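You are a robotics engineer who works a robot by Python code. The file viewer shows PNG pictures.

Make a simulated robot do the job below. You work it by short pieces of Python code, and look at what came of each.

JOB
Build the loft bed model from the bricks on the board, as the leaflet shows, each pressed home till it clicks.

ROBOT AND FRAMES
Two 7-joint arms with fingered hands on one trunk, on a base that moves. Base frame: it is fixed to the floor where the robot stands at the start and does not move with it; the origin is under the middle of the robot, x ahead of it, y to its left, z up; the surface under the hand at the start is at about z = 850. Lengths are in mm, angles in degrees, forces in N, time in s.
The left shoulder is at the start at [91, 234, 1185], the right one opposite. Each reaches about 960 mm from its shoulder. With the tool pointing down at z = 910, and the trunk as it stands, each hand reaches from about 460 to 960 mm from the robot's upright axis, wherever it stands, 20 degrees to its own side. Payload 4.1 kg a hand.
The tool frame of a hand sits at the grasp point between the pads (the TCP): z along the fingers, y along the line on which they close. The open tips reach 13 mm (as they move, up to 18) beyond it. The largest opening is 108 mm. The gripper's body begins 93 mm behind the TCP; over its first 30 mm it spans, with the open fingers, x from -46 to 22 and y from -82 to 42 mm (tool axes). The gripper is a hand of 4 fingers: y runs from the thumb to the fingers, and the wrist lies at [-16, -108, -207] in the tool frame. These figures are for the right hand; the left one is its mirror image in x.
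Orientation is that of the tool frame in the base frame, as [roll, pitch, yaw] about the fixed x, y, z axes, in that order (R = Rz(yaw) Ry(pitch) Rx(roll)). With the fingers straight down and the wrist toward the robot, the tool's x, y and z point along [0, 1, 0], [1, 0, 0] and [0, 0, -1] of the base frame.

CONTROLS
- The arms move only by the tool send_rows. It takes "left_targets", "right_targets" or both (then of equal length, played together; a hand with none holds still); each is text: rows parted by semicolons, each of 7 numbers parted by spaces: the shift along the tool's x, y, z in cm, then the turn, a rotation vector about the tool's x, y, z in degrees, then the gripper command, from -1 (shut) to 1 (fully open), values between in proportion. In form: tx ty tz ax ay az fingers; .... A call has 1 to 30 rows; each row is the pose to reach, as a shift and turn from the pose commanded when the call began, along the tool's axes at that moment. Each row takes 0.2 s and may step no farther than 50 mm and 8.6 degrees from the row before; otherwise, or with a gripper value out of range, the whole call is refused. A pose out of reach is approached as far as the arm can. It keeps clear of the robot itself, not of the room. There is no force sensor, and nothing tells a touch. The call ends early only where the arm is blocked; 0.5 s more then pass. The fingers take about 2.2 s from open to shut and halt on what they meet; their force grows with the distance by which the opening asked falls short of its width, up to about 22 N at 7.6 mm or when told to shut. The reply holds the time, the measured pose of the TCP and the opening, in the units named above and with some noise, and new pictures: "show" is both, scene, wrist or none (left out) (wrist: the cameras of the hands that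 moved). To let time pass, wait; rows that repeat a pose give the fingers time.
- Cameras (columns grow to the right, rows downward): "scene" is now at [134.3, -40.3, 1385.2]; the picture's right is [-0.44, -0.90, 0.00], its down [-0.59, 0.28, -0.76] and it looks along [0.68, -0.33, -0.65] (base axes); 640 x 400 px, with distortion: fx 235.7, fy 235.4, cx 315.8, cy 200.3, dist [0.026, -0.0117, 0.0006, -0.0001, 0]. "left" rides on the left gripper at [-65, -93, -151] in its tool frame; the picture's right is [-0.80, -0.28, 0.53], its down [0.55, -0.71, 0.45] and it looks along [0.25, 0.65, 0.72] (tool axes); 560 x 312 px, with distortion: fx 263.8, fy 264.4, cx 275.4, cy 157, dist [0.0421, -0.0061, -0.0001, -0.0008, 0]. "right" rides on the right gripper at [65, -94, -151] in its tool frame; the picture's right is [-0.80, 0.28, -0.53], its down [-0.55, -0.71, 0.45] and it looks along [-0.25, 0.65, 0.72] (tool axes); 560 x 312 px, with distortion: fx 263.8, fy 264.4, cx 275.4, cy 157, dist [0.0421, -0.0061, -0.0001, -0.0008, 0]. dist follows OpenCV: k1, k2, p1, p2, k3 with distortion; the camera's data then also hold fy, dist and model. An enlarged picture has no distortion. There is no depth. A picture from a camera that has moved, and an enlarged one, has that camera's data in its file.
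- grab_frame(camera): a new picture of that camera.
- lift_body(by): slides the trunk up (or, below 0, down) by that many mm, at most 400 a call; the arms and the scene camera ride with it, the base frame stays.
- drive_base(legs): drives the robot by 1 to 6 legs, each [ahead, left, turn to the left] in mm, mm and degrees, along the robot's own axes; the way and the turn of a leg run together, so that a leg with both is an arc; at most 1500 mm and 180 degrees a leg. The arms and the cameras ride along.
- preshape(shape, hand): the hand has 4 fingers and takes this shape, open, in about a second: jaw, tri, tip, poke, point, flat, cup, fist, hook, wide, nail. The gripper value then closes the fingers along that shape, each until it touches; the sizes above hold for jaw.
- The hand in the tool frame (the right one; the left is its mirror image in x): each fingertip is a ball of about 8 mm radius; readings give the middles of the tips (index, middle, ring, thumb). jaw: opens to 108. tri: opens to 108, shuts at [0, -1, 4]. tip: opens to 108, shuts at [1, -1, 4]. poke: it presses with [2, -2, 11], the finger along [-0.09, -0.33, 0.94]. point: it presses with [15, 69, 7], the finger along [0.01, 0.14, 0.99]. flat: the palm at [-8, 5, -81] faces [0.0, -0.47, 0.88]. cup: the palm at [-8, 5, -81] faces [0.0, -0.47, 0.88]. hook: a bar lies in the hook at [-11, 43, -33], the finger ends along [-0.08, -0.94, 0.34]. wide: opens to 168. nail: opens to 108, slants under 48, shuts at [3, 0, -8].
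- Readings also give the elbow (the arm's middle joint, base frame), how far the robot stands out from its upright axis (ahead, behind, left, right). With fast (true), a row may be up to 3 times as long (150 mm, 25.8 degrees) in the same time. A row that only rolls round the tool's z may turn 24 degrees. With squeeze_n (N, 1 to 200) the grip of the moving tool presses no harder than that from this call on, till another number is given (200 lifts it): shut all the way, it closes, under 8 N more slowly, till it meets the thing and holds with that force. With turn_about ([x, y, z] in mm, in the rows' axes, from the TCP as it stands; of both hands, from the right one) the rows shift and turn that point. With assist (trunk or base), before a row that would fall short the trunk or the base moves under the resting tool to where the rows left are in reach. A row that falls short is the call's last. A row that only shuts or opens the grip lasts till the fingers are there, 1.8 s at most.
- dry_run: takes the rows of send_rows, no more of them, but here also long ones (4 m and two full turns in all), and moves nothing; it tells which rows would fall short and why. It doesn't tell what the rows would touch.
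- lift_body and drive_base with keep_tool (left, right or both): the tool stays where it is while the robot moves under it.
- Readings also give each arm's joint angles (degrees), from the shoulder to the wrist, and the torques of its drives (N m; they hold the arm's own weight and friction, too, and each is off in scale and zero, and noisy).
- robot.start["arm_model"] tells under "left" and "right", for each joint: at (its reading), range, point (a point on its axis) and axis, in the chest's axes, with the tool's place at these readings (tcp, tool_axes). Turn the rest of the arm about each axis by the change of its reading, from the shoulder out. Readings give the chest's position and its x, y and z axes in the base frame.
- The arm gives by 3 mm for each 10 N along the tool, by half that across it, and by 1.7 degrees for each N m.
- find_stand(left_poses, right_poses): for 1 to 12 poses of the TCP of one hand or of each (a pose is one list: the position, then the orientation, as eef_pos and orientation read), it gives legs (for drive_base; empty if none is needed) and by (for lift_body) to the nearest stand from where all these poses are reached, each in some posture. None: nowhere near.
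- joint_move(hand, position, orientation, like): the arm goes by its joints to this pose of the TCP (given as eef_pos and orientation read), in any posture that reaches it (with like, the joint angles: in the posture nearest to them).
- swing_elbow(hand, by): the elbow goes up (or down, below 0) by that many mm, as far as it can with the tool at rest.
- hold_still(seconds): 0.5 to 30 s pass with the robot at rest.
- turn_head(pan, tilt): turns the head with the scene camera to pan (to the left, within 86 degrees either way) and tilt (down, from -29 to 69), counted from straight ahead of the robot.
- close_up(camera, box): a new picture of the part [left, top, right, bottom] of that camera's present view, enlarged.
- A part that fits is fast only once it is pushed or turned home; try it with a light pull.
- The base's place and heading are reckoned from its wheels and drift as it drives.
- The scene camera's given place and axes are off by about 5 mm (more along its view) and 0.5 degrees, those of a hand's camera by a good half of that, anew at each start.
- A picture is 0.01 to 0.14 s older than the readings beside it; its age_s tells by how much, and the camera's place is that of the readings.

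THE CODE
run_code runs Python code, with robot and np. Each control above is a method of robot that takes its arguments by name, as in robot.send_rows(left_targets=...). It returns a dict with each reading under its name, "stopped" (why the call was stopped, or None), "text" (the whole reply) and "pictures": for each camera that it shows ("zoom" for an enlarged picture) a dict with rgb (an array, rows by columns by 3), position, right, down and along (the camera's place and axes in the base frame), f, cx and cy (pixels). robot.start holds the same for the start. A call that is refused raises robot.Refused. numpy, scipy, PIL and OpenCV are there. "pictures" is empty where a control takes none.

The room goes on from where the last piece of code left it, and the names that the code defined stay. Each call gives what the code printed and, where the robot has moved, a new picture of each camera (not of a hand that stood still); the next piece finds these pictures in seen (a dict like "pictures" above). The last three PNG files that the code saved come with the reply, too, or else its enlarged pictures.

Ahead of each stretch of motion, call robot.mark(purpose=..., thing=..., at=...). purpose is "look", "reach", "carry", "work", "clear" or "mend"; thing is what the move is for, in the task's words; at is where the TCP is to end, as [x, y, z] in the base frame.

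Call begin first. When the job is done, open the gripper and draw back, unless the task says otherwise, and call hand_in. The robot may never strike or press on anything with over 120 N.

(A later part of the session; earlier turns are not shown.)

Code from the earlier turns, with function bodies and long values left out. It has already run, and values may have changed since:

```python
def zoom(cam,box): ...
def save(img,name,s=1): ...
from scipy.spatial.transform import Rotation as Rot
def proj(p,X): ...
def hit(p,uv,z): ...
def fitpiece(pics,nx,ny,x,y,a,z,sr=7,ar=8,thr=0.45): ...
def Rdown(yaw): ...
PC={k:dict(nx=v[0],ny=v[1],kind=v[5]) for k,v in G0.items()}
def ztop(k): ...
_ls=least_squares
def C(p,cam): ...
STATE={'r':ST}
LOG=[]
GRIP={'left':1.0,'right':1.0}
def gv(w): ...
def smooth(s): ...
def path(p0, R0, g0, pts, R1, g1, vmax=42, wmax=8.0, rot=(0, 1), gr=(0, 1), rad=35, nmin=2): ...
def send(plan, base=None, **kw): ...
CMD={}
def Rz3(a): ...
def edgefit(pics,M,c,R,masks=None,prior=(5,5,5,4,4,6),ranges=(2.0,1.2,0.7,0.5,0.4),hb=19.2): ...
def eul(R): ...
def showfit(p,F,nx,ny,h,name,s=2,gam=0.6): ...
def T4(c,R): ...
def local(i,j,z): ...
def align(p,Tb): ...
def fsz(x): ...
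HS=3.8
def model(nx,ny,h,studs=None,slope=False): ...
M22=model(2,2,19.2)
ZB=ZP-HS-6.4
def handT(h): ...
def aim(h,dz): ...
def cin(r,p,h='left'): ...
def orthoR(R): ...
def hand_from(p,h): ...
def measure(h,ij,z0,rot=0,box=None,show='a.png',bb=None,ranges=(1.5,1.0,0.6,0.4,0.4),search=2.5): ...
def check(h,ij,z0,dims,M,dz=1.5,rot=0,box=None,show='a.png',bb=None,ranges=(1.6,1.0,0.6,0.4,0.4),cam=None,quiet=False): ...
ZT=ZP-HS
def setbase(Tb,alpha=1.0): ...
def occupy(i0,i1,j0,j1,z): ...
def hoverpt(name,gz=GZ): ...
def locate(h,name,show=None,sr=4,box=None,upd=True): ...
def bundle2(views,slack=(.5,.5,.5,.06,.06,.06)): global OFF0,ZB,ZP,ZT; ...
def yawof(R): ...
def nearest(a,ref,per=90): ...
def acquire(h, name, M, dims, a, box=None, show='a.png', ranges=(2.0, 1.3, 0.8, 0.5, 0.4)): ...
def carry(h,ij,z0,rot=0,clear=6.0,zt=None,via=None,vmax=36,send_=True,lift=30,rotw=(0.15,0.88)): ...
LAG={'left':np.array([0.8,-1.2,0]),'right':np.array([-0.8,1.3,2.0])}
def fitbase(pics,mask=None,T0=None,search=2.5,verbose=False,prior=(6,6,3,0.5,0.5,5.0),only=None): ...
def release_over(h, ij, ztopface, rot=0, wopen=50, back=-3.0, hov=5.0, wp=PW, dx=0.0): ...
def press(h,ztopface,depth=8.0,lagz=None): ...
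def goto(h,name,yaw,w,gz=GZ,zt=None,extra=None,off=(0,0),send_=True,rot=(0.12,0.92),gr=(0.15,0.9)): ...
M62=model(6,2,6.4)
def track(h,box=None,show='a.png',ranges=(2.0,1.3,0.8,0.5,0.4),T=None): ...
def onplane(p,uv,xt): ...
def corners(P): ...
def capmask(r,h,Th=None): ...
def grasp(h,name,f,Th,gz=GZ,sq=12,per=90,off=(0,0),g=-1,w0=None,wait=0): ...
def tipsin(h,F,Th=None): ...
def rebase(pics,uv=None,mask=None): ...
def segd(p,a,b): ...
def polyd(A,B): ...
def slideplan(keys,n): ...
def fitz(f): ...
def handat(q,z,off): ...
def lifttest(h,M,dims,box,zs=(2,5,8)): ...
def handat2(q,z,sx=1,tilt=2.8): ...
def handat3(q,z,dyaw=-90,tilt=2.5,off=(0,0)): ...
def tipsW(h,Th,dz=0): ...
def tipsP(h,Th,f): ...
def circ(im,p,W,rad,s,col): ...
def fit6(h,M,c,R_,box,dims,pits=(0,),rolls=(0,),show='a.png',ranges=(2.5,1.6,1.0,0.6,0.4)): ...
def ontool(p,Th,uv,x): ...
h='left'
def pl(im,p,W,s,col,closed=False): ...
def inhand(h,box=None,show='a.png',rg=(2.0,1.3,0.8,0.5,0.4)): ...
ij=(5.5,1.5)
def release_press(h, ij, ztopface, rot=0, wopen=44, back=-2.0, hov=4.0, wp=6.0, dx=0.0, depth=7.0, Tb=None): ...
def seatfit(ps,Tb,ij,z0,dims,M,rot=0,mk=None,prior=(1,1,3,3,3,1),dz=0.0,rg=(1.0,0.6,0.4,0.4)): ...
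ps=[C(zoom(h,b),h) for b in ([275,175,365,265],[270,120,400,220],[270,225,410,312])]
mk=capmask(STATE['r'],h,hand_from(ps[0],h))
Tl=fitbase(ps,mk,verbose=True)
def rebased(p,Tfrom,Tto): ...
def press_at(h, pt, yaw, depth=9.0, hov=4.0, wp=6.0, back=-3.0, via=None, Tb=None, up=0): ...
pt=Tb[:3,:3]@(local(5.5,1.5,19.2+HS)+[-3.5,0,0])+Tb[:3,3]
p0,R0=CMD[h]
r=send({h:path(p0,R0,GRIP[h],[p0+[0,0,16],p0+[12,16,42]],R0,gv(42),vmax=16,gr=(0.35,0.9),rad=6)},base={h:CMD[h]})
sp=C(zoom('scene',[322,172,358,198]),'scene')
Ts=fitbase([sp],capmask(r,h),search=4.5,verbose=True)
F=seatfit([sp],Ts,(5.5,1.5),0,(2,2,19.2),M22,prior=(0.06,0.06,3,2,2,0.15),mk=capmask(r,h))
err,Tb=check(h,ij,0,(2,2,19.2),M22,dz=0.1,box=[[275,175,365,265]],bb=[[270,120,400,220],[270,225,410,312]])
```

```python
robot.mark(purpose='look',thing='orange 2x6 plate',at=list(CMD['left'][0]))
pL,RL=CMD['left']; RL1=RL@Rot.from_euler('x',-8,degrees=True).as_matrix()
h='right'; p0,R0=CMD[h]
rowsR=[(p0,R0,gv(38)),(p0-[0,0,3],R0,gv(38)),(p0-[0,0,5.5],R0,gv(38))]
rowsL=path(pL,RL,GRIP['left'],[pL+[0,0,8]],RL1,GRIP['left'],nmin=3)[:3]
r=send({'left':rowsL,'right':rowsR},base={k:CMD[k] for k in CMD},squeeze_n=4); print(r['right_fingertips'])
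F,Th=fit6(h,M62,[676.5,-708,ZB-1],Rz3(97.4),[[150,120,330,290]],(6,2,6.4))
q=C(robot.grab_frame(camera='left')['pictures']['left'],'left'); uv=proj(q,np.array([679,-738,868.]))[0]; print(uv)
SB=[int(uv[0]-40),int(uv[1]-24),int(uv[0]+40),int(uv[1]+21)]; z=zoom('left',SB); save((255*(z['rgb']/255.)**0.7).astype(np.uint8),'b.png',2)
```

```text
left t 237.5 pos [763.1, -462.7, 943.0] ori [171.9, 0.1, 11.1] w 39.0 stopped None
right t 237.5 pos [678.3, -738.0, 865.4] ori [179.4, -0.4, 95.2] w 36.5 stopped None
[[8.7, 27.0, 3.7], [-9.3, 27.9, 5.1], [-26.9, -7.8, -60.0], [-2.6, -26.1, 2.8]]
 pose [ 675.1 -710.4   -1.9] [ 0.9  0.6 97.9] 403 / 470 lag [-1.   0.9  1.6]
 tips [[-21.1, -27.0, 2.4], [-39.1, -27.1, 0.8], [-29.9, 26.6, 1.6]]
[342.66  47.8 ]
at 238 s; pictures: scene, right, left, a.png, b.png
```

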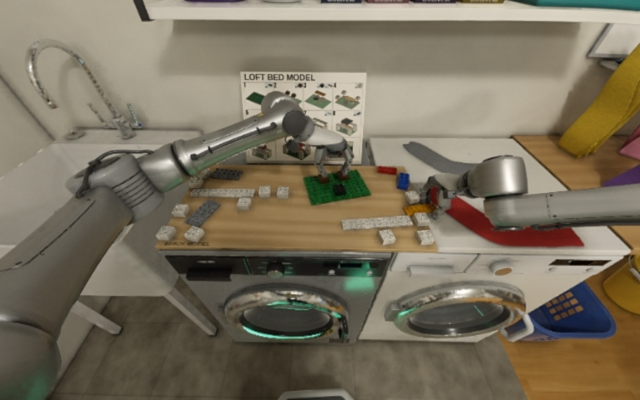

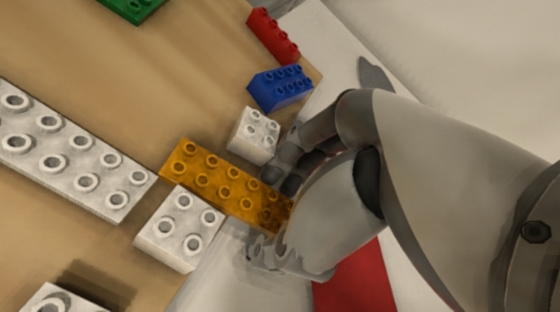

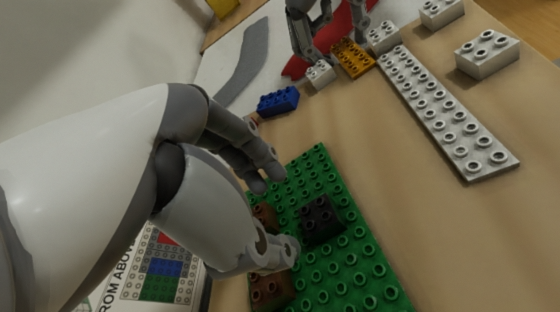

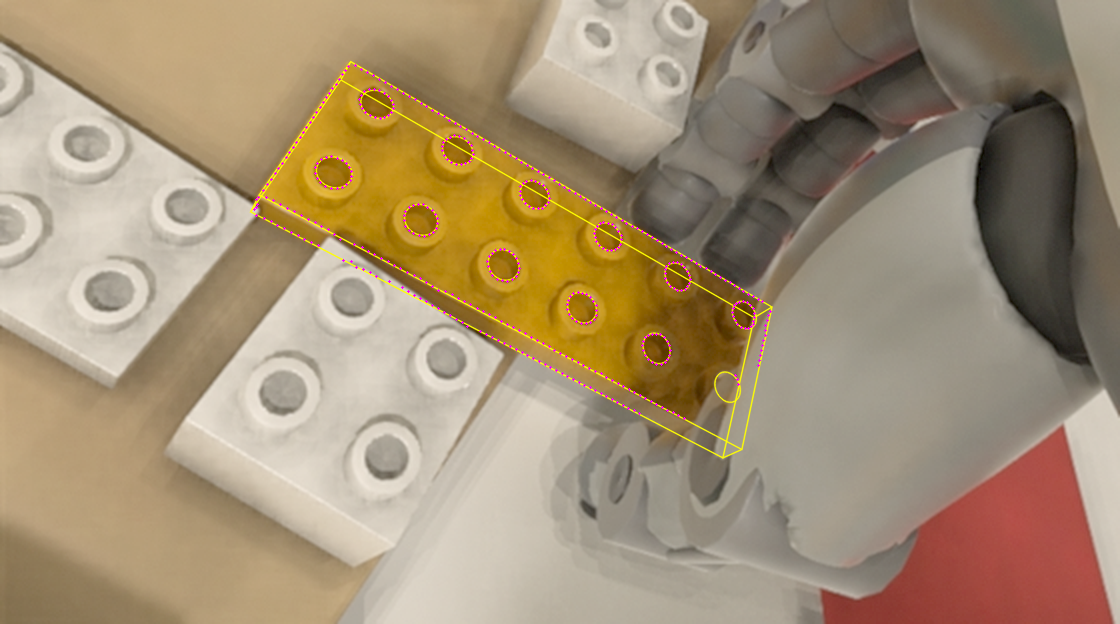

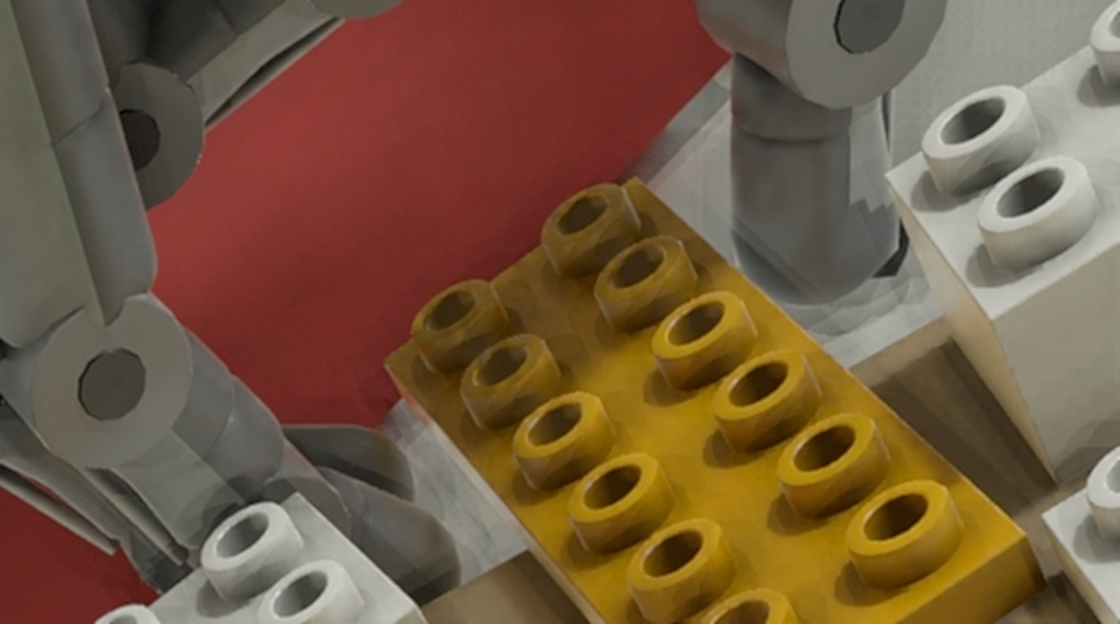

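```python
robot.mark(purpose='reach',thing='orange 2x6 plate',at=[678,-738,ZB+4])
p0,R0=CMD[h]
r=send({h:[(p0-[0,0,0.8],R0,-1)]},base={h:CMD[h]},squeeze_n=3); print(r['right_fingertips'])
frames=[zoom('left',SB)['rgb'] for k in range(8)]
fr=[(255*(a/255.)**0.7).astype(np.uint8) for a in frames]
save(np.vstack([np.hstack(fr[0:2]),np.hstack(fr[2:4])]),'b.png',1.3); save(np.vstack([np.hstack(fr[4:6]),np.hstack(fr[6:8])]),'c.png',1.3)
r=robot.hold_still(seconds=0.5); STATE['r']=r; print(r['clock'],r['right_grip_width'],r['right_fingertips'])
F,Th=fit6(h,M62,F['c']+[0,0,1],F['R'],[[150,120,330,290]],(6,2,6.4),pits=(0,-6,-12,-17,5))
```

```text
right t 238.6 pos [680.2, -739.0, 869.8] ori [179.0, -0.2, 95.2] w 17.3 stopped None
[[9.9, 16.3, 4.9], [-8.6, 15.0, 4.9], [-26.9, -7.8, -60.0], [-1.2, -19.1, 3.8]]
239.1 17.3 [[9.9, 16.3, 4.9], [-9.5, 13.5, 4.1], [-27.4, -7.9, -62.0], [-0.1, -17.8, 3.5]]
 pose [ 674.  -710.7    1.9] [ -1.3 -15.8  95. ] 414 / 423 lag [ 0.3 -1.2  7.2]
 tips [[-19.3, -19.9, 7.0], [-37.8, -17.2, 13.0], [-28.7, 14.2, 11.2]]
at 239 s; pictures: scene, right, b.png, c.png, a.png
```

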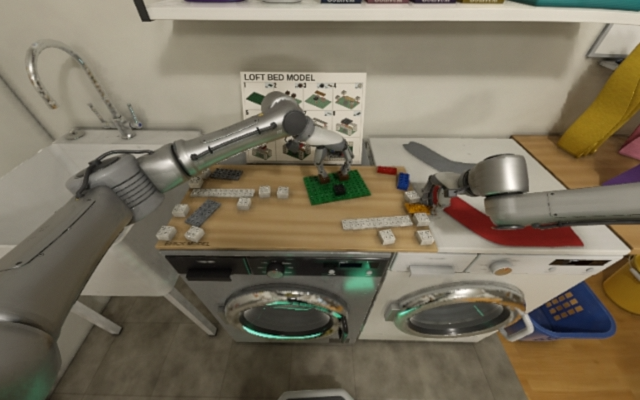

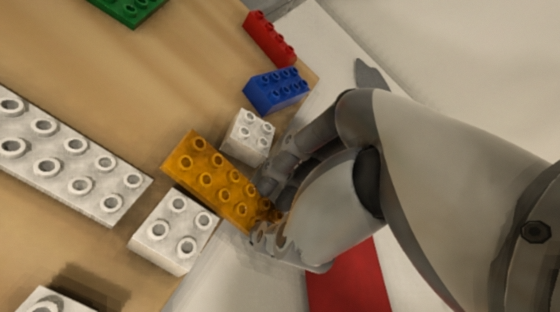

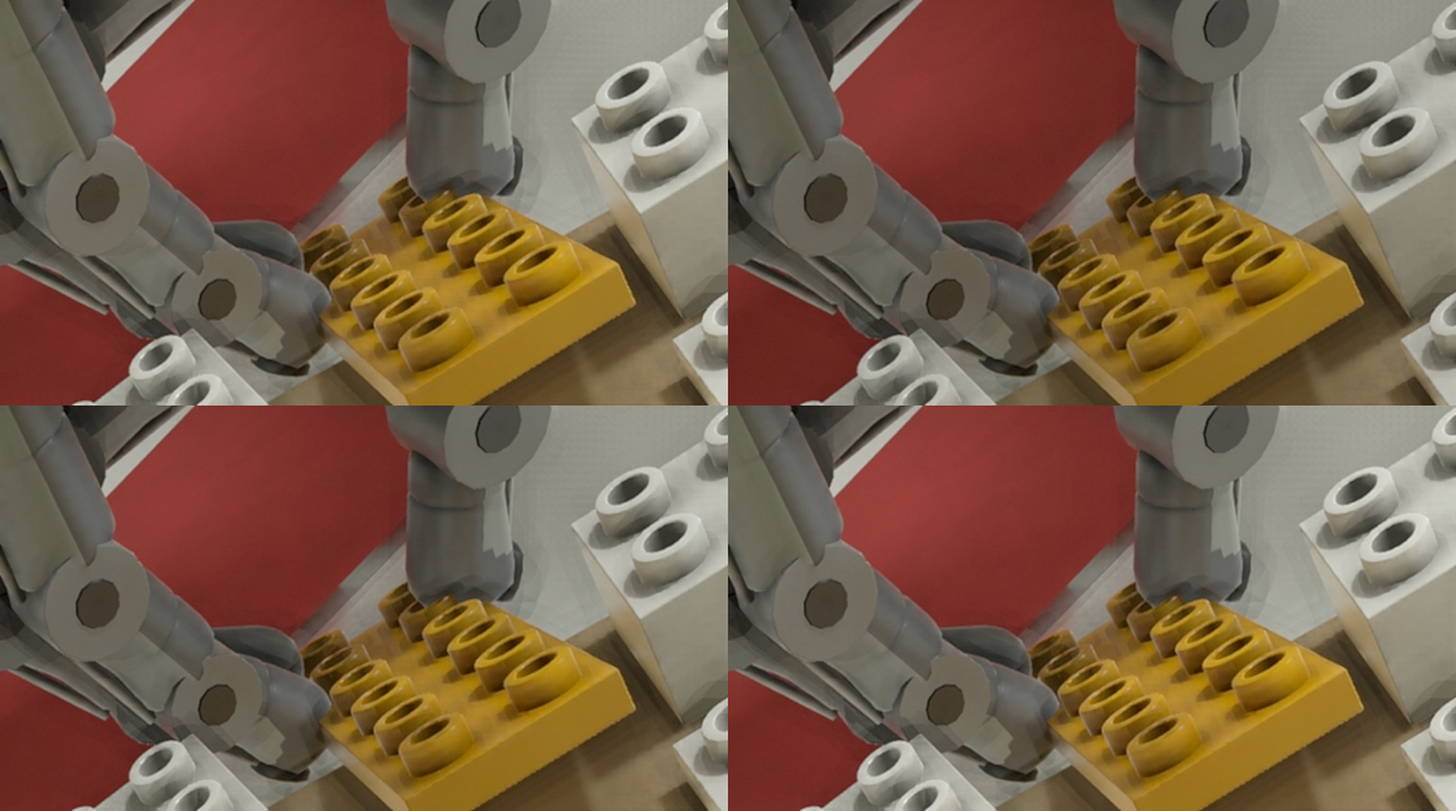

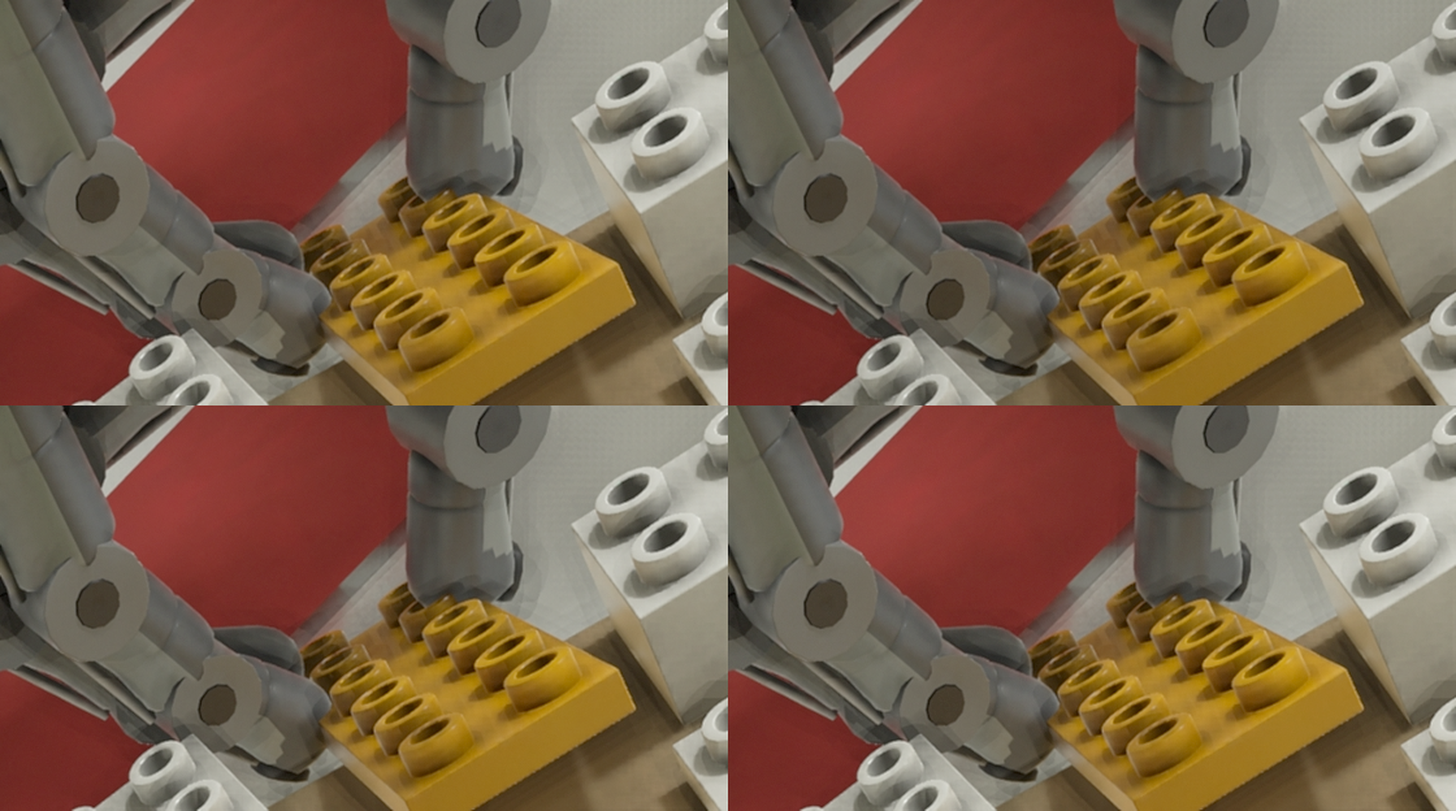

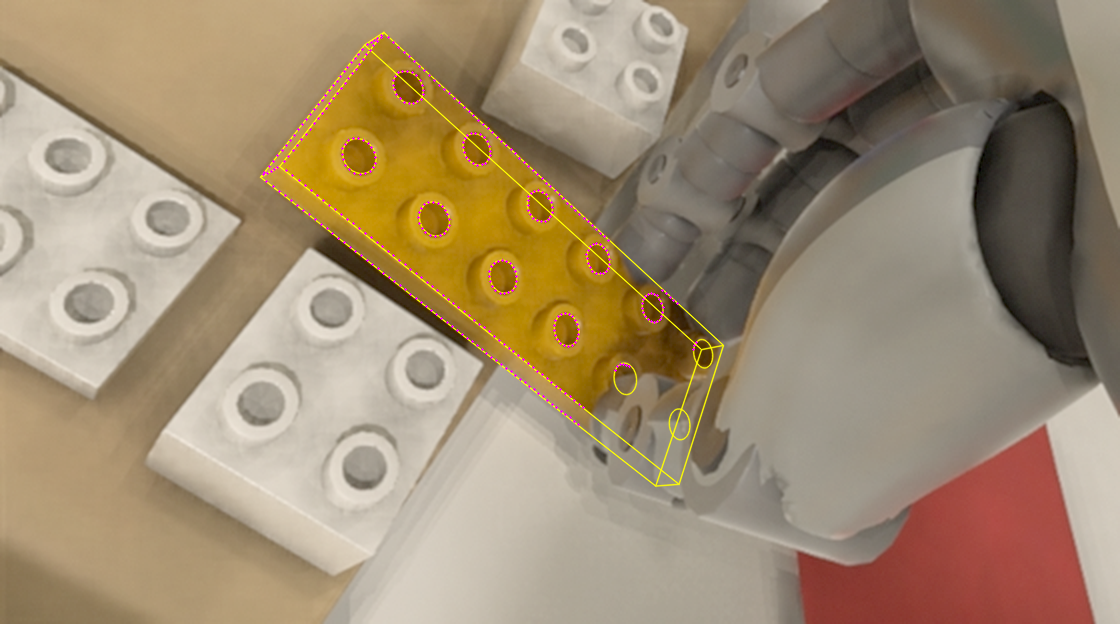

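```python
AM=robot.start['arm_model']; print({k:(v if not isinstance(v,list) else v[:2]) for k,v in AM['right'].items()} if isinstance(AM['right'],dict) else AM['right'][:2])
print(STATE['r']['chest position'],STATE['r']['chest axes'])
for r_ in LOG[-3:]+[STATE['r']]: print(r_['clock'],r_['right_joint torques'],r_['right_joint angles'],r_['right_eef_pos'],r_['right_grip_width'])
```

```text
{'at': [27.48, 72.96], 'range': [[-66.0, 170.0], [-23.0, 147.0]], 'point': [[65.3, -163.9, 0.8], [75.3, -236.8, 3.3]], 'axis': [[-0.0012, -0.9549, 0.297], [-0.8854, -0.137, -0.4442]], 'slides': [False, False], 'tcp': [532.2, -434.9], 'tool_axes': [[0.0, 1.0, -0.0022], [1.0, 0.0, 0.007]]}
[84.9, -382.4, 1170.7] [[1.0, -0.0012, -0.0039], [0.0012, 1.0, 0.0014], [0.0039, -0.0014, 1.0]]
236.0 [16.9, 6.29, 8.63, 1.04, -0.93, 0.22, 0.04] [77.1, 85.0, -108.2, 122.4, 29.4, -37.3, 85.5] [677.7, -738.6, 871.6] 30.7
237.5 [16.83, 6.19, 8.81, 1.19, -0.93, 0.21, 0.09] [76.1, 84.5, -107.9, 122.0, 28.4, -37.3, 86.3] [678.3, -738.0, 865.4] 36.5
238.6 [9.4, 2.48, 2.68, 4.31, 0.47, 0.83, -0.01] [76.6, 84.8, -107.9, 121.9, 29.0, -37.2, 85.8] [680.2, -739.0, 869.8] 17.3
239.1 [11.72, 3.36, 4.16, 3.81, 0.07, 0.82, -0.06] [76.4, 84.7, -107.8, 121.9, 28.8, -37.2, 86.0] [679.6, -741.4, 869.3] 17.3
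at 239 s; pictures: none, as the robot has not moved
```

```python
def armJ(r,h):
    A=AM[h]; q=np.array(r[h+'_joint angles'])-np.array(A['at']); T=np.eye(4); Z=[];P=[]
    for k in range(7):
        a=np.array(A['axis'][k]); p=np.array(A['point'][k]); Z.append(T[:3,:3]@a); P.append(T[:3,:3]@p+T[:3,3])
        R=Rot.from_rotvec(a*np.radians(q[k])).as_matrix(); T=T@T4(p-R@p,R)
    tcp=T[:3,:3]@np.array(A['tcp'])+T[:3,3]; Z=np.array(Z); P=np.array(P)
    return np.c_[np.cross(Z,(tcp-P)/1000),Z],tcp+np.array(r['chest position'])
def wrench(r0,r1,h):
    J,tcp=armJ(r1,h); dt=np.array(r1[h+'_joint torques'])-np.array(r0[h+'_joint torques']); sd=np.array([0.8,0.6,0.5,0.4,0.12,0.1,0.06])
    A=np.vstack([J/sd[:,None],np.diag([1/30,1/30,1/50,1/0.8,1/0.8,1/0.3])]); w=np.linalg.lstsq(A,np.r_[-dt/sd,np.zeros(6)],rcond=None)[0]
    return w,np.sqrt(np.diag(np.linalg.inv(A.T@A)))
for r1 in (LOG[-1],STATE['r']):
    w,s=wrench(LOG[-2],r1,'right'); print('F',w[:3].round(1),'M',w[3:].round(2),'sd',s.round(2),'point x,y',(-w[4]/w[2]*1000).round(0),(w[3]/w[2]*1000).round(0))
# the same for the grips on the black brick
for k,r_ in enumerate(LOG):
    if 204<r_['clock']<217: print(k,r_['clock'],r_['left_joint torques'],r_['left_grip_width'],np.round(r_['left_eef_pos'][2]-ZB,1))
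```

```text
F [ 5.1 -3.  12.9] M [-0.06  0.25 -0.09] sd [1.59 0.98 1.56 0.22 0.4  0.13] point x,y -20.0 -5.0
F [ 4.4 -2.4  9.1] M [-0.05  0.16 -0.17] sd [1.59 0.98 1.56 0.22 0.4  0.13] point x,y -18.0 -6.0
72 205.1 [25.2, 10.72, 5.34, 2.87, -0.25, 0.43, -0.36] 30.3 17.5
73 206.2 [25.87, 10.04, 5.23, 2.64, -0.25, 0.27, -0.43] 27.9 28.0
74 208.7 [22.78, 11.62, 4.06, 2.28, -0.69, -0.03, -0.36] 15.6 18.9
75 209.8 [27.98, 9.57, 6.31, 3.57, -0.08, 0.24, -0.27] 17.0 21.9
76 210.7 [27.5, 10.9, 6.76, 2.62, -0.16, 0.17, -0.47] 17.1 25.7
77 213.7 [25.97, 11.07, 5.87, 2.99, -0.11, 0.44, -0.36] 36.4 18.2
78 214.8 [24.37, 10.08, 4.87, 2.44, -0.59, 0.15, -0.36] 16.3 20.3
79 216.0 [26.95, 10.26, 6.83, 2.83, -0.04, 0.38, -0.42] 14.6 28.2
at 239 s; pictures: none, as the robot has not moved
```

```python
robot.mark(purpose='carry',thing='orange 2x6 plate',at=[678,-738,ZB+18])
p0,R0=CMD[h]
r=send({h:[(p0,R0,-1),(p0+[0,0,4],R0,-1),(p0+[0,0,8],R0,-1),(p0+[0,0,12],R0,-1),(p0+[0,0,15],R0,-1)]},base={h:CMD[h]},squeeze_n=12); print(r['right_fingertips'])
F,Th=fit6(h,M62,F['c'],F['R'],[[150,120,330,290]],(6,2,6.4),pits=(0,5,10,16,21),ranges=(3.5,2.5,1.6,1.0,0.6,0.4))
z=zoom('left',SB); save((255*(z['rgb']/255.)**0.7).astype(np.uint8),'b.png',2)
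```

```text
right t 240.6 pos [679.3, -738.8, 878.1] ori [179.5, -0.3, 95.1] w 0.3 stopped None
[[9.7, 6.9, 5.3], [-10.2, 6.1, 4.0], [-26.8, -8.3, -60.8], [1.5, -9.5, 2.4]]
 pose [ 668.7 -708.2   13.4] [ -6.7  -5.5 102.8] 149 / 227 lag [-2.5  1.2  1.8]
 tips [[-22.6, -9.8, 0.4], [-42.0, -6.8, 3.9], [-28.3, 7.1, 5.7]]
at 241 s; pictures: scene, right, a.png, b.png
```

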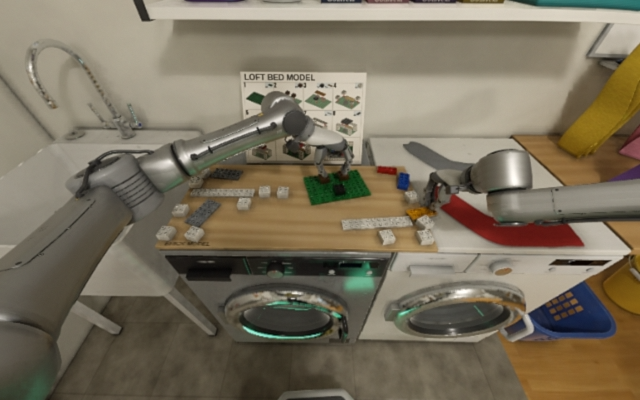

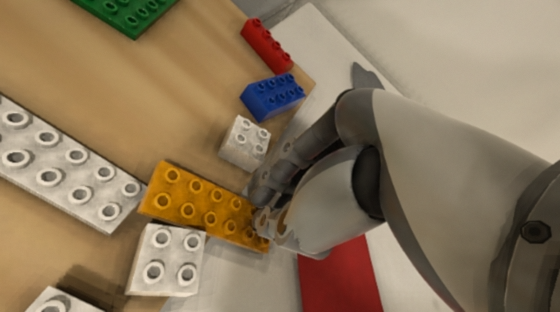

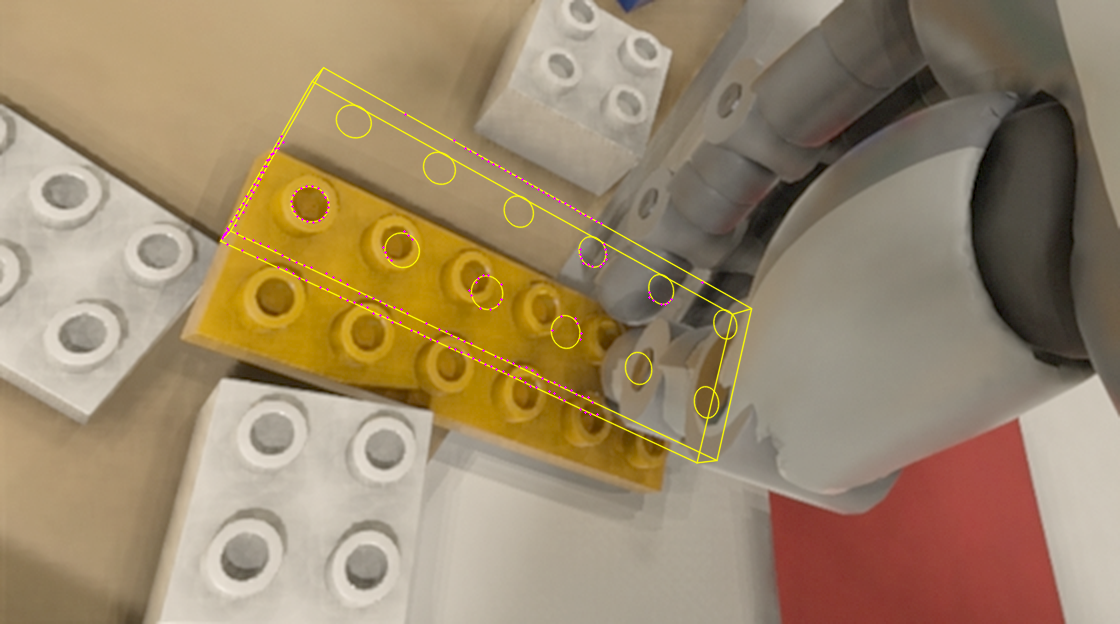

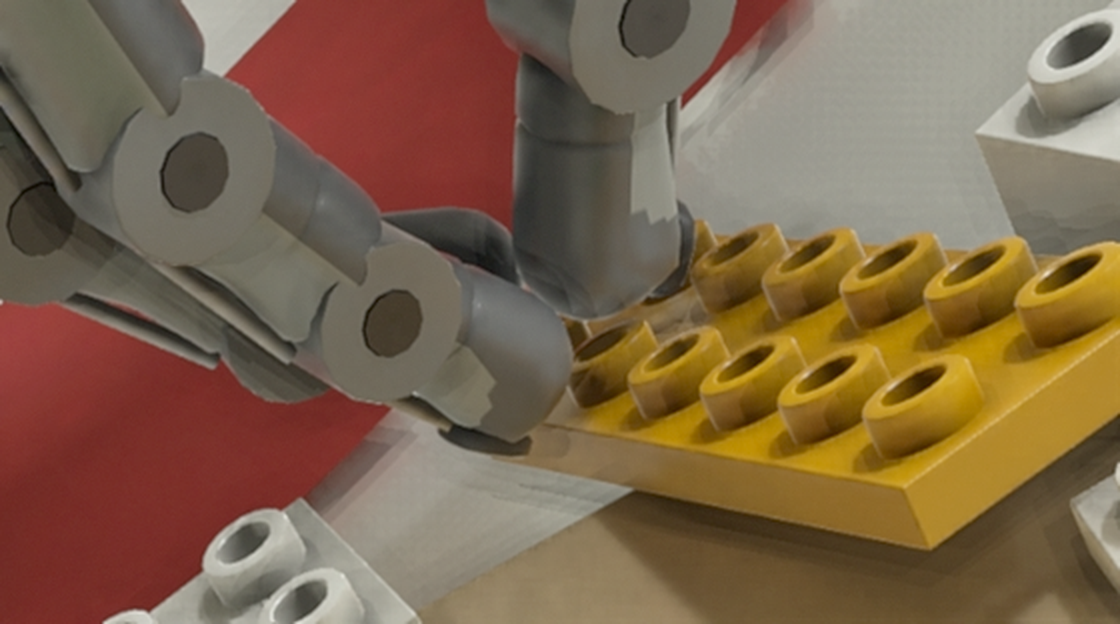

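```python
robot.mark(purpose='mend',thing='orange 2x6 plate',at=[678,-738,ZB+45])
p0,R0=CMD[h]
r=send({h:[(p0+[0,0,5],R0,gv(3)),(p0+[0,0,14],R0,gv(8)),(p0+[0,0,23],R0,gv(16)),(p0+[0,0,28],R0,gv(24)),(p0+[0,0,29],R0,gv(30))]},base={h:CMD[h]},squeeze_n=10); print(r['right_fingertips'])
def blind(h,name,box,sr=10,ar=20):
    P=PC[name]; ps=[C(zoom(h,box),h)]; f=fitpiece(ps,P['nx'],P['ny'],P['x'],P['y'],P['a'],ztop(name),sr=sr,ar=ar,thr=0.4)
    if f: print(name,{k:np.round(f[k],2) for k in('x','y','a','n','rms')})
    return f
f10=blind(h,'W10',[100,200,230,312],sr=10,ar=30); f9=blind(h,'W9',[190,110,280,190],sr=5,ar=8); f2=blind(h,'LP2',[0,140,170,280],sr=5,ar=4)
z=zoom('scene',[400,190,450,222]); save(z['rgb'],'b.png',2)
z=zoom(h,[110,140,300,312]); save(z['rgb'],'a.png',2)
```

```text
right t 242.1 pos [677.6, -738.3, 908.4] ori [179.5, -0.3, 95.1] w 26.8 stopped None
[[10.3, 22.1, 4.4], [-9.2, 22.6, 3.7], [-27.1, -8.3, -59.1], [-0.5, -22.2, 3.2]]
W10 {'x': np.float64(632.84), 'y': np.float64(-692.62), 'a': np.float64(24.75), 'n': np.int64(2), 'rms': np.float64(0.02)}
LP2 {'x': np.float64(629.01), 'y': np.float64(-570.7), 'a': np.float64(1.6), 'n': np.int64(8), 'rms': np.float64(0.03)}
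at 242 s; pictures: scene, right, b.png, a.png
```

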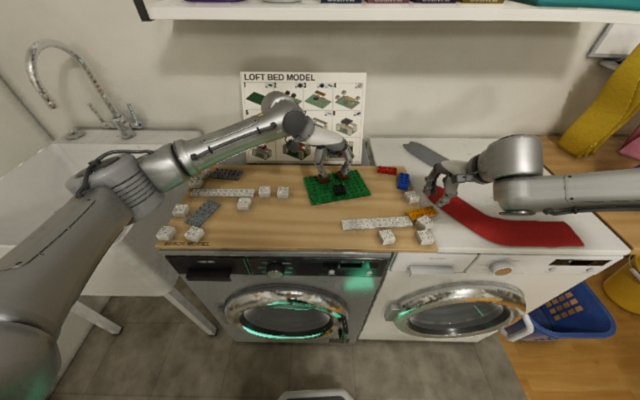

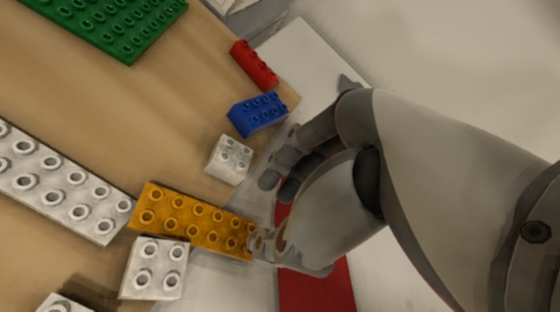

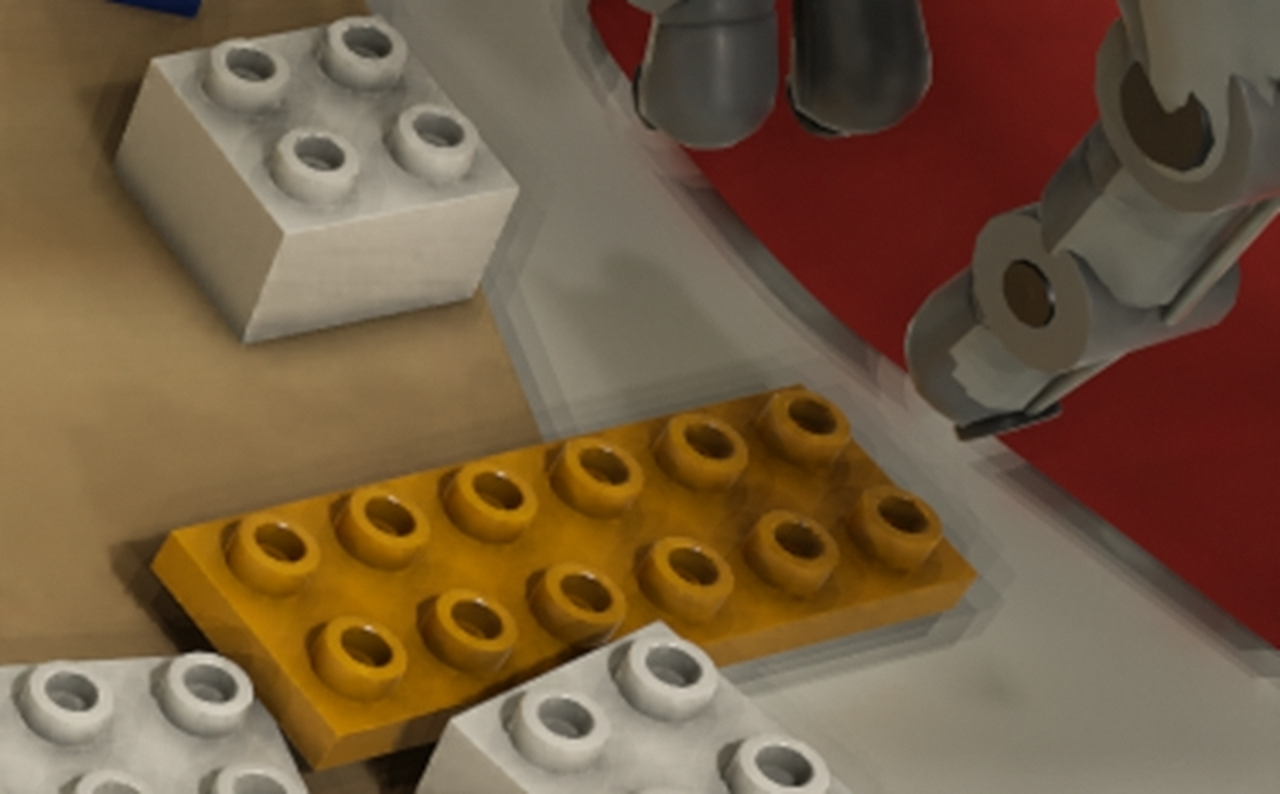

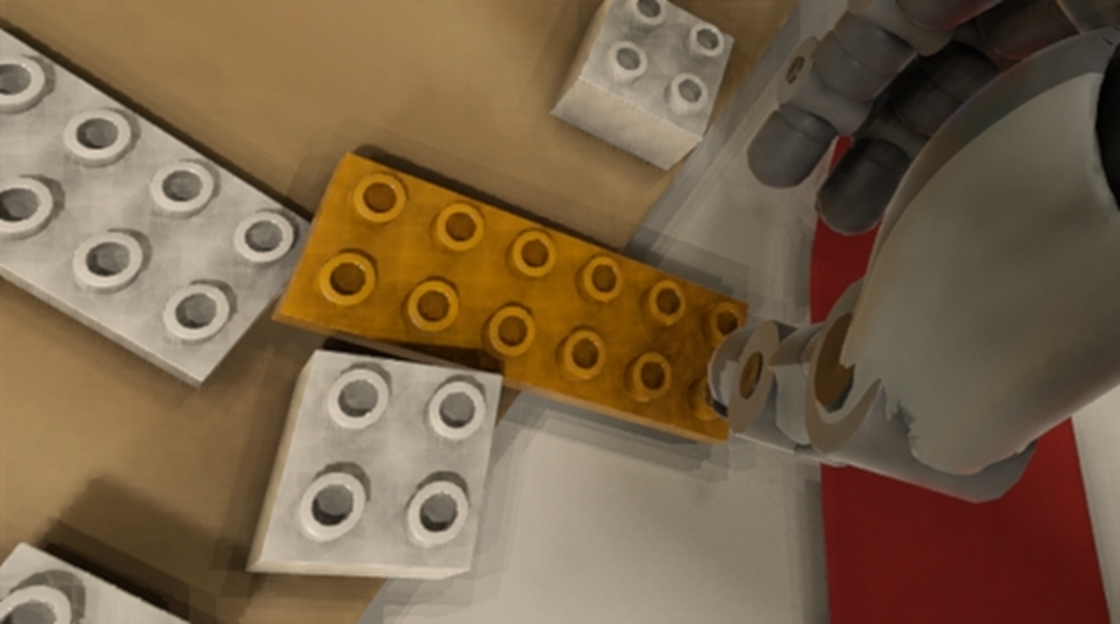

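```python
p=C(zoom(h,[110,140,300,312]),h); Th=hand_from(p,h); mk=capmask(STATE['r'],h,Th)
uvs=np.array([[379,196],[459,227],[533,253],[602,278],[666,301],[347,278],[432,305],[511,331],[583,355],[651,376]])/2-0.25
L=np.array([[40-16*k,-8,10.2] for k in range(5)]+[[40-16*k,8,10.2] for k in range(5)])
def pnp(p,uvs,L,c,a):
    def res(x): return (proj(p,L@(Rz3(x[5])@Rot.from_euler('xy',x[3:5],degrees=True).as_matrix()).T+x[:3])-uvs).ravel()
    s=_ls(res,np.r_[c,0,0,a]); x=s.x; return x[:3],Rz3(x[5])@Rot.from_euler('xy',x[3:5],degrees=True).as_matrix()
c_,R_=pnp(p,uvs,L,[672,-715,ZB],110); F=edgefit([p],M62,c_,R_,[mk],ranges=(1.2,0.7,0.5,0.4),hb=6.4); print(F['c']-[0,0,ZB],eul(F['R']),F['inl'],F['n']); showfit(p,F,6,2,6.4,'a.png'); FO=F
print([(F['c']+F['R']@[sx*47.8,sy*15.8,0]-[0,0,ZB]).round(1) for sx in(-1,1) for sy in(-1,1)])
PC['W10'].update(x=632.8,y=-692.6,a=24.7); f10=blind(h,'W10',[110,220,205,312],sr=4,ar=5)
f9=blind(h,'W9',[195,125,265,195],sr=5,ar=8)
for n,q in(('W10',f10),('W9',f9),('LP2',f2)):
    if q: PC[n].update(x=q['x'],y=q['y'],a=q['a'])
```

```text
[ 660.25 -708.47    0.42] [ -2.44  -6.98 108.69] 497 511
[array([ 690.4, -748.4,   -4.7]), array([ 660.5, -758.4,   -6.1]), array([ 660. , -658.5,    6.9]), array([ 630.1, -668.5,    5.6])]
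W10 {'x': np.float64(632.83), 'y': np.float64(-692.61), 'a': np.float64(24.72), 'n': np.int64(2), 'rms': np.float64(0.02)}
at 242 s; pictures: a.png
```

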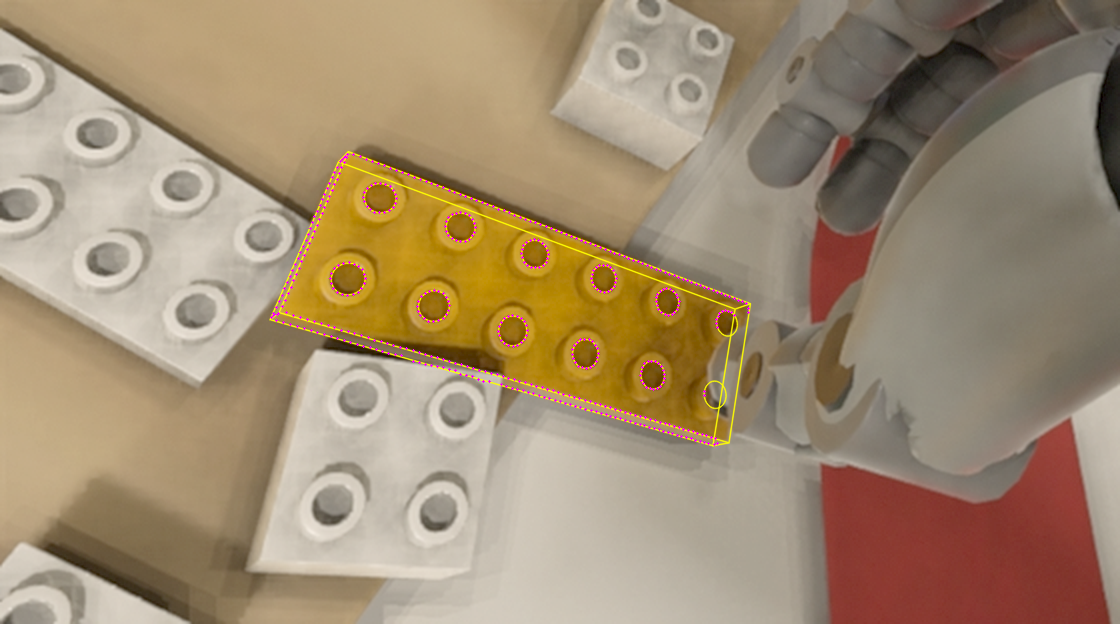

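```python
E=hit(p,np.array([[359,396],[457,408],[333,505],[437,511]])/2-0.25,ZB+23); c10=E[:,:2].mean(0); d=E[2]-E[0]+E[3]-E[1]; a10=np.degrees(np.arctan2(-d[1],-d[0])); print(c10,a10)
PC['W10'].update(x=c10[0],y=c10[1],a=a10)
robot.mark(purpose='mend',thing='orange 2x6 plate',at=[666,-736,ZB+5])
lag=np.array([-1.0,0.6,2.0]); dR=Th[:3,:3].T@CMD[h][1]
def strad(q,z=ZB+4.7): return handat3(q,z,dyaw=-90,tilt=-0.5,off=(-33.5,-0.5))
q0=np.array([FO['c'][0],FO['c'][1],108.7]); q1=np.array([676.0,-703.0,69.0])
pa,Ra=strad(q0); p0,R0=CMD[h]
rows=path(p0,R0,GRIP[h],[np.r_[pa[:2],p0[2]-15],pa],Ra,gv(42),vmax=12,rot=(0,0.6),gr=(0,0.4),rad=8)+[(pa,Ra,gv(33))]
for t in np.linspace(0,1,11)[1:]:
    s=smooth(t)*0.5+0.5*t; q=q0+(q1-q0)*s; rows.append((*strad(q),gv(33)))
r=send({h:rows},base={h:CMD[h]},squeeze_n=3); print(r['right_fingertips'])
PC['OR'].update(x=q1[0],y=q1[1],a=q1[2]+4)
f=blind(h,'OR',[140,110,330,290],sr=7,ar=10)
z=zoom('scene',[395,185,455,222]); save(z['rgb'],'b.png',2)
```

```text
[ 618.62 -699.15] 24.556717311949257
right t 246.0 pos [663.9, -734.8, 866.2] ori [179.7, 0.2, 69.2] w 33.3 stopped None
[[10.0, 23.8, 3.8], [-8.7, 24.7, 5.4], [-27.2, -7.7, -60.0], [-2.9, -25.7, 3.0]]
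OR {'x': np.float64(670.11), 'y': np.float64(-698.67), 'a': np.float64(75.0), 'n': np.int64(4), 'rms': np.float64(1.06)}
at 246 s; pictures: scene, right, b.png
```

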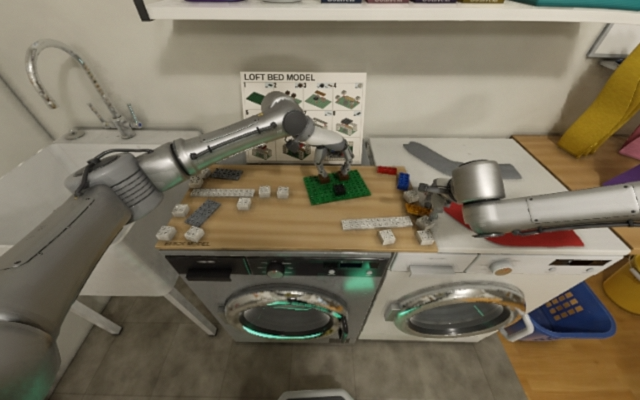

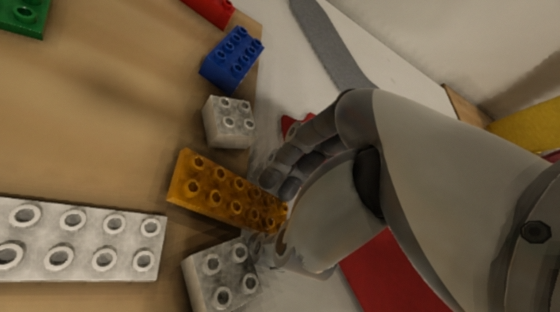

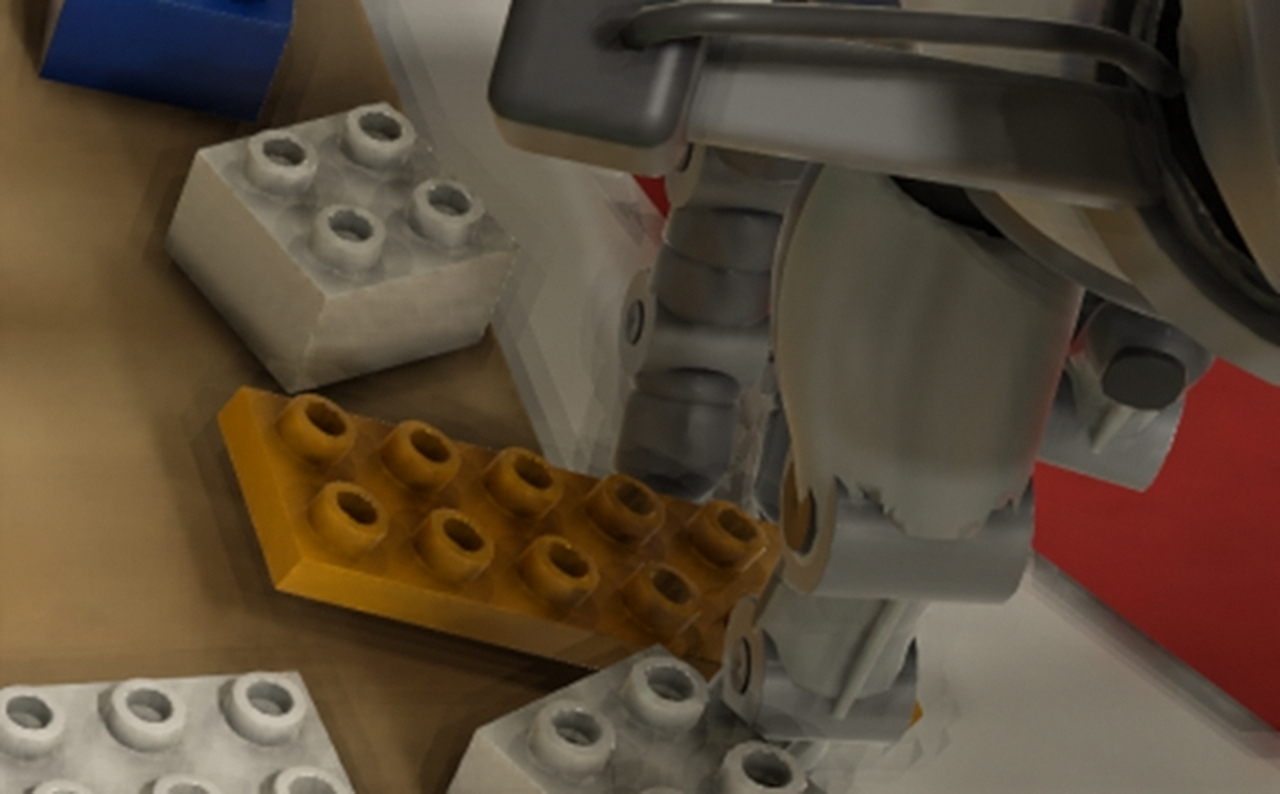

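```python
best=None
for a_ in (78,84,90):
  for xy in ((668,-705),(672,-708),(664,-709)):
    ps=[C(zoom(h,[150,120,330,290]),h)] if best is None else ps
    Th=hand_from(ps[0],h); mk=capmask(STATE['r'],h,Th)
    G=edgefit(ps,M62,[*xy,ZB+1.5],Rz3(a_)@Rot.from_euler('y',-14,degrees=True).as_matrix(),[mk],ranges=(3.5,2.5,1.6,1.0,0.6,0.4),hb=6.4)
    if best is None or G['inl']>best['inl']: best=G
F,Th=fit6(h,M62,best['c'],best['R'],[[150,120,330,290]],(6,2,6.4),ranges=(1,0.6,0.4))
f10=blind(h,'W10',[165,215,285,312],sr=5,ar=8)
z=zoom(h,[165,215,305,312]); save((255*(z['rgb']/255.)**0.7).astype(np.uint8),'b.png',2)
```

```text
pose [ 665.7 -709.     2. ] [  0.9 -17.6  86.1] 460 / 481 lag [-0.2 -0.2  2. ]
 tips [[-22.4, -26.0, 6.5], [-40.2, -21.4, 10.5], [-20.5, 25.1, 5.6]]
W10 {'x': np.float64(618.86), 'y': np.float64(-699.81), 'a': np.float64(24.91), 'n': np.int64(4), 'rms': np.float64(0.07)}
at 246 s; pictures: a.png, b.png
```

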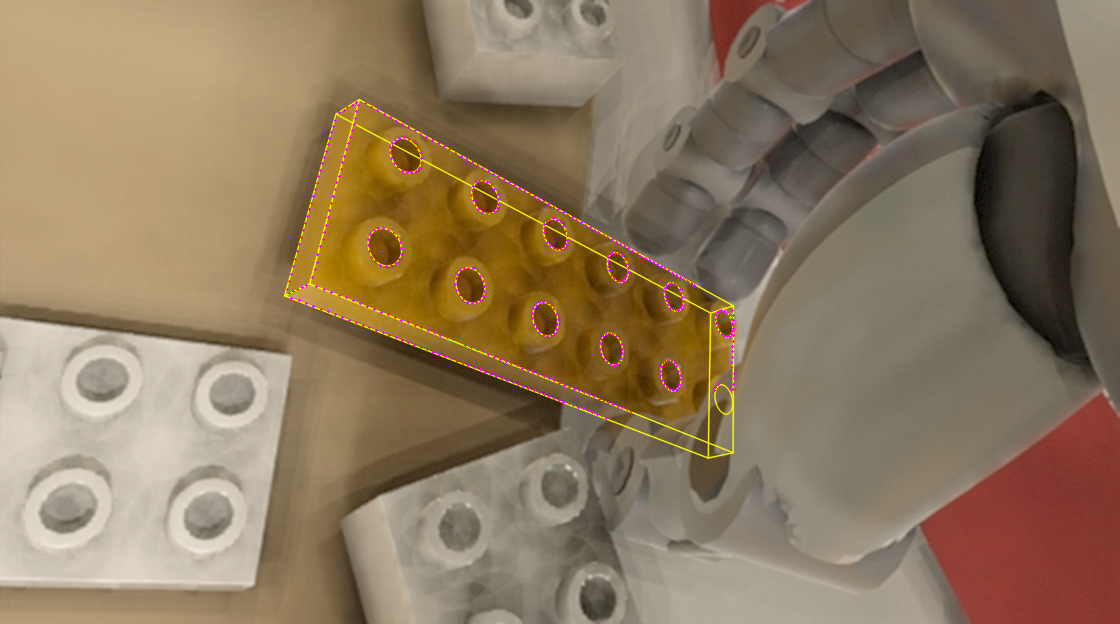

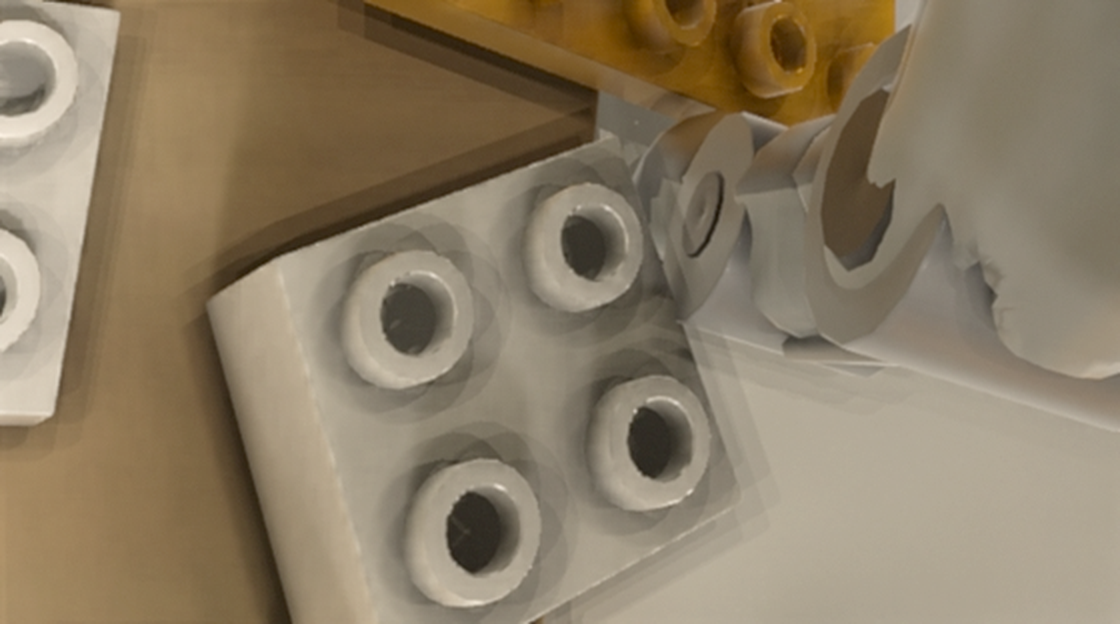

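```python
PC['W10'].update(x=f10['x'],y=f10['y'],a=f10['a'])
robot.mark(purpose='mend',thing='orange 2x6 plate',at=[694,-750,ZB+50])
p0,R0=CMD[h]; p1=p0+[4,-2,0]
tg=np.array([692,-752,ZB+50.])
rows=[(p1,R0,gv(41)),(p1+[0,0,4],R0,gv(41))]+path(p1+[0,0,4],R0,gv(41),[p1+[0,0,34],tg],Rdown(-10),gv(60),vmax=16,rot=(0.5,1),gr=(0.5,1),rad=10)
r=send({h:rows},base={h:CMD[h]},squeeze_n=10)
r=robot.preshape(shape='poke',hand=h); STATE['r']=r; GRIP[h]=1.0; print(r['right_fingertips'],r['right_grip_width'])
ps=[C(zoom(h,[120,130,320,312]),h)]; Th=hand_from(ps[0],h); best=None
for pit in (0,-17):
  for a_ in (82,88):
    G=edgefit(ps,M62,[665.7,-709,ZB+(2 if pit else -0.5)],Rz3(a_)@Rot.from_euler('y',pit,degrees=True).as_matrix(),None,ranges=(3.5,2.5,1.6,1.0,0.6,0.4),hb=6.4)
    if best is None or G['inl']>best['inl']: best=G
F=best; print(F['c']-[0,0,ZB],eul(F['R']),F['inl'],F['n']); showfit(ps[0],F,6,2,6.4,'a.png')
z=zoom('scene',[395,170,475,222]); save(z['rgb'],'b.png',2)
```

```text
right t 247.9 pos [691.0, -750.8, 913.4] ori [-179.8, -0.2, 79.9] w 57.0 stopped None
[[-2.9, 35.4, 7.9], [-10.1, -4.5, -45.4], [-26.8, -8.2, -56.0], [7.1, 26.4, -10.2]] 0.1
[ 666.16 -708.58   -1.32] [ 0.35 -0.65 88.61] 491 539
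at 249 s; pictures: scene, right, a.png, b.png
```

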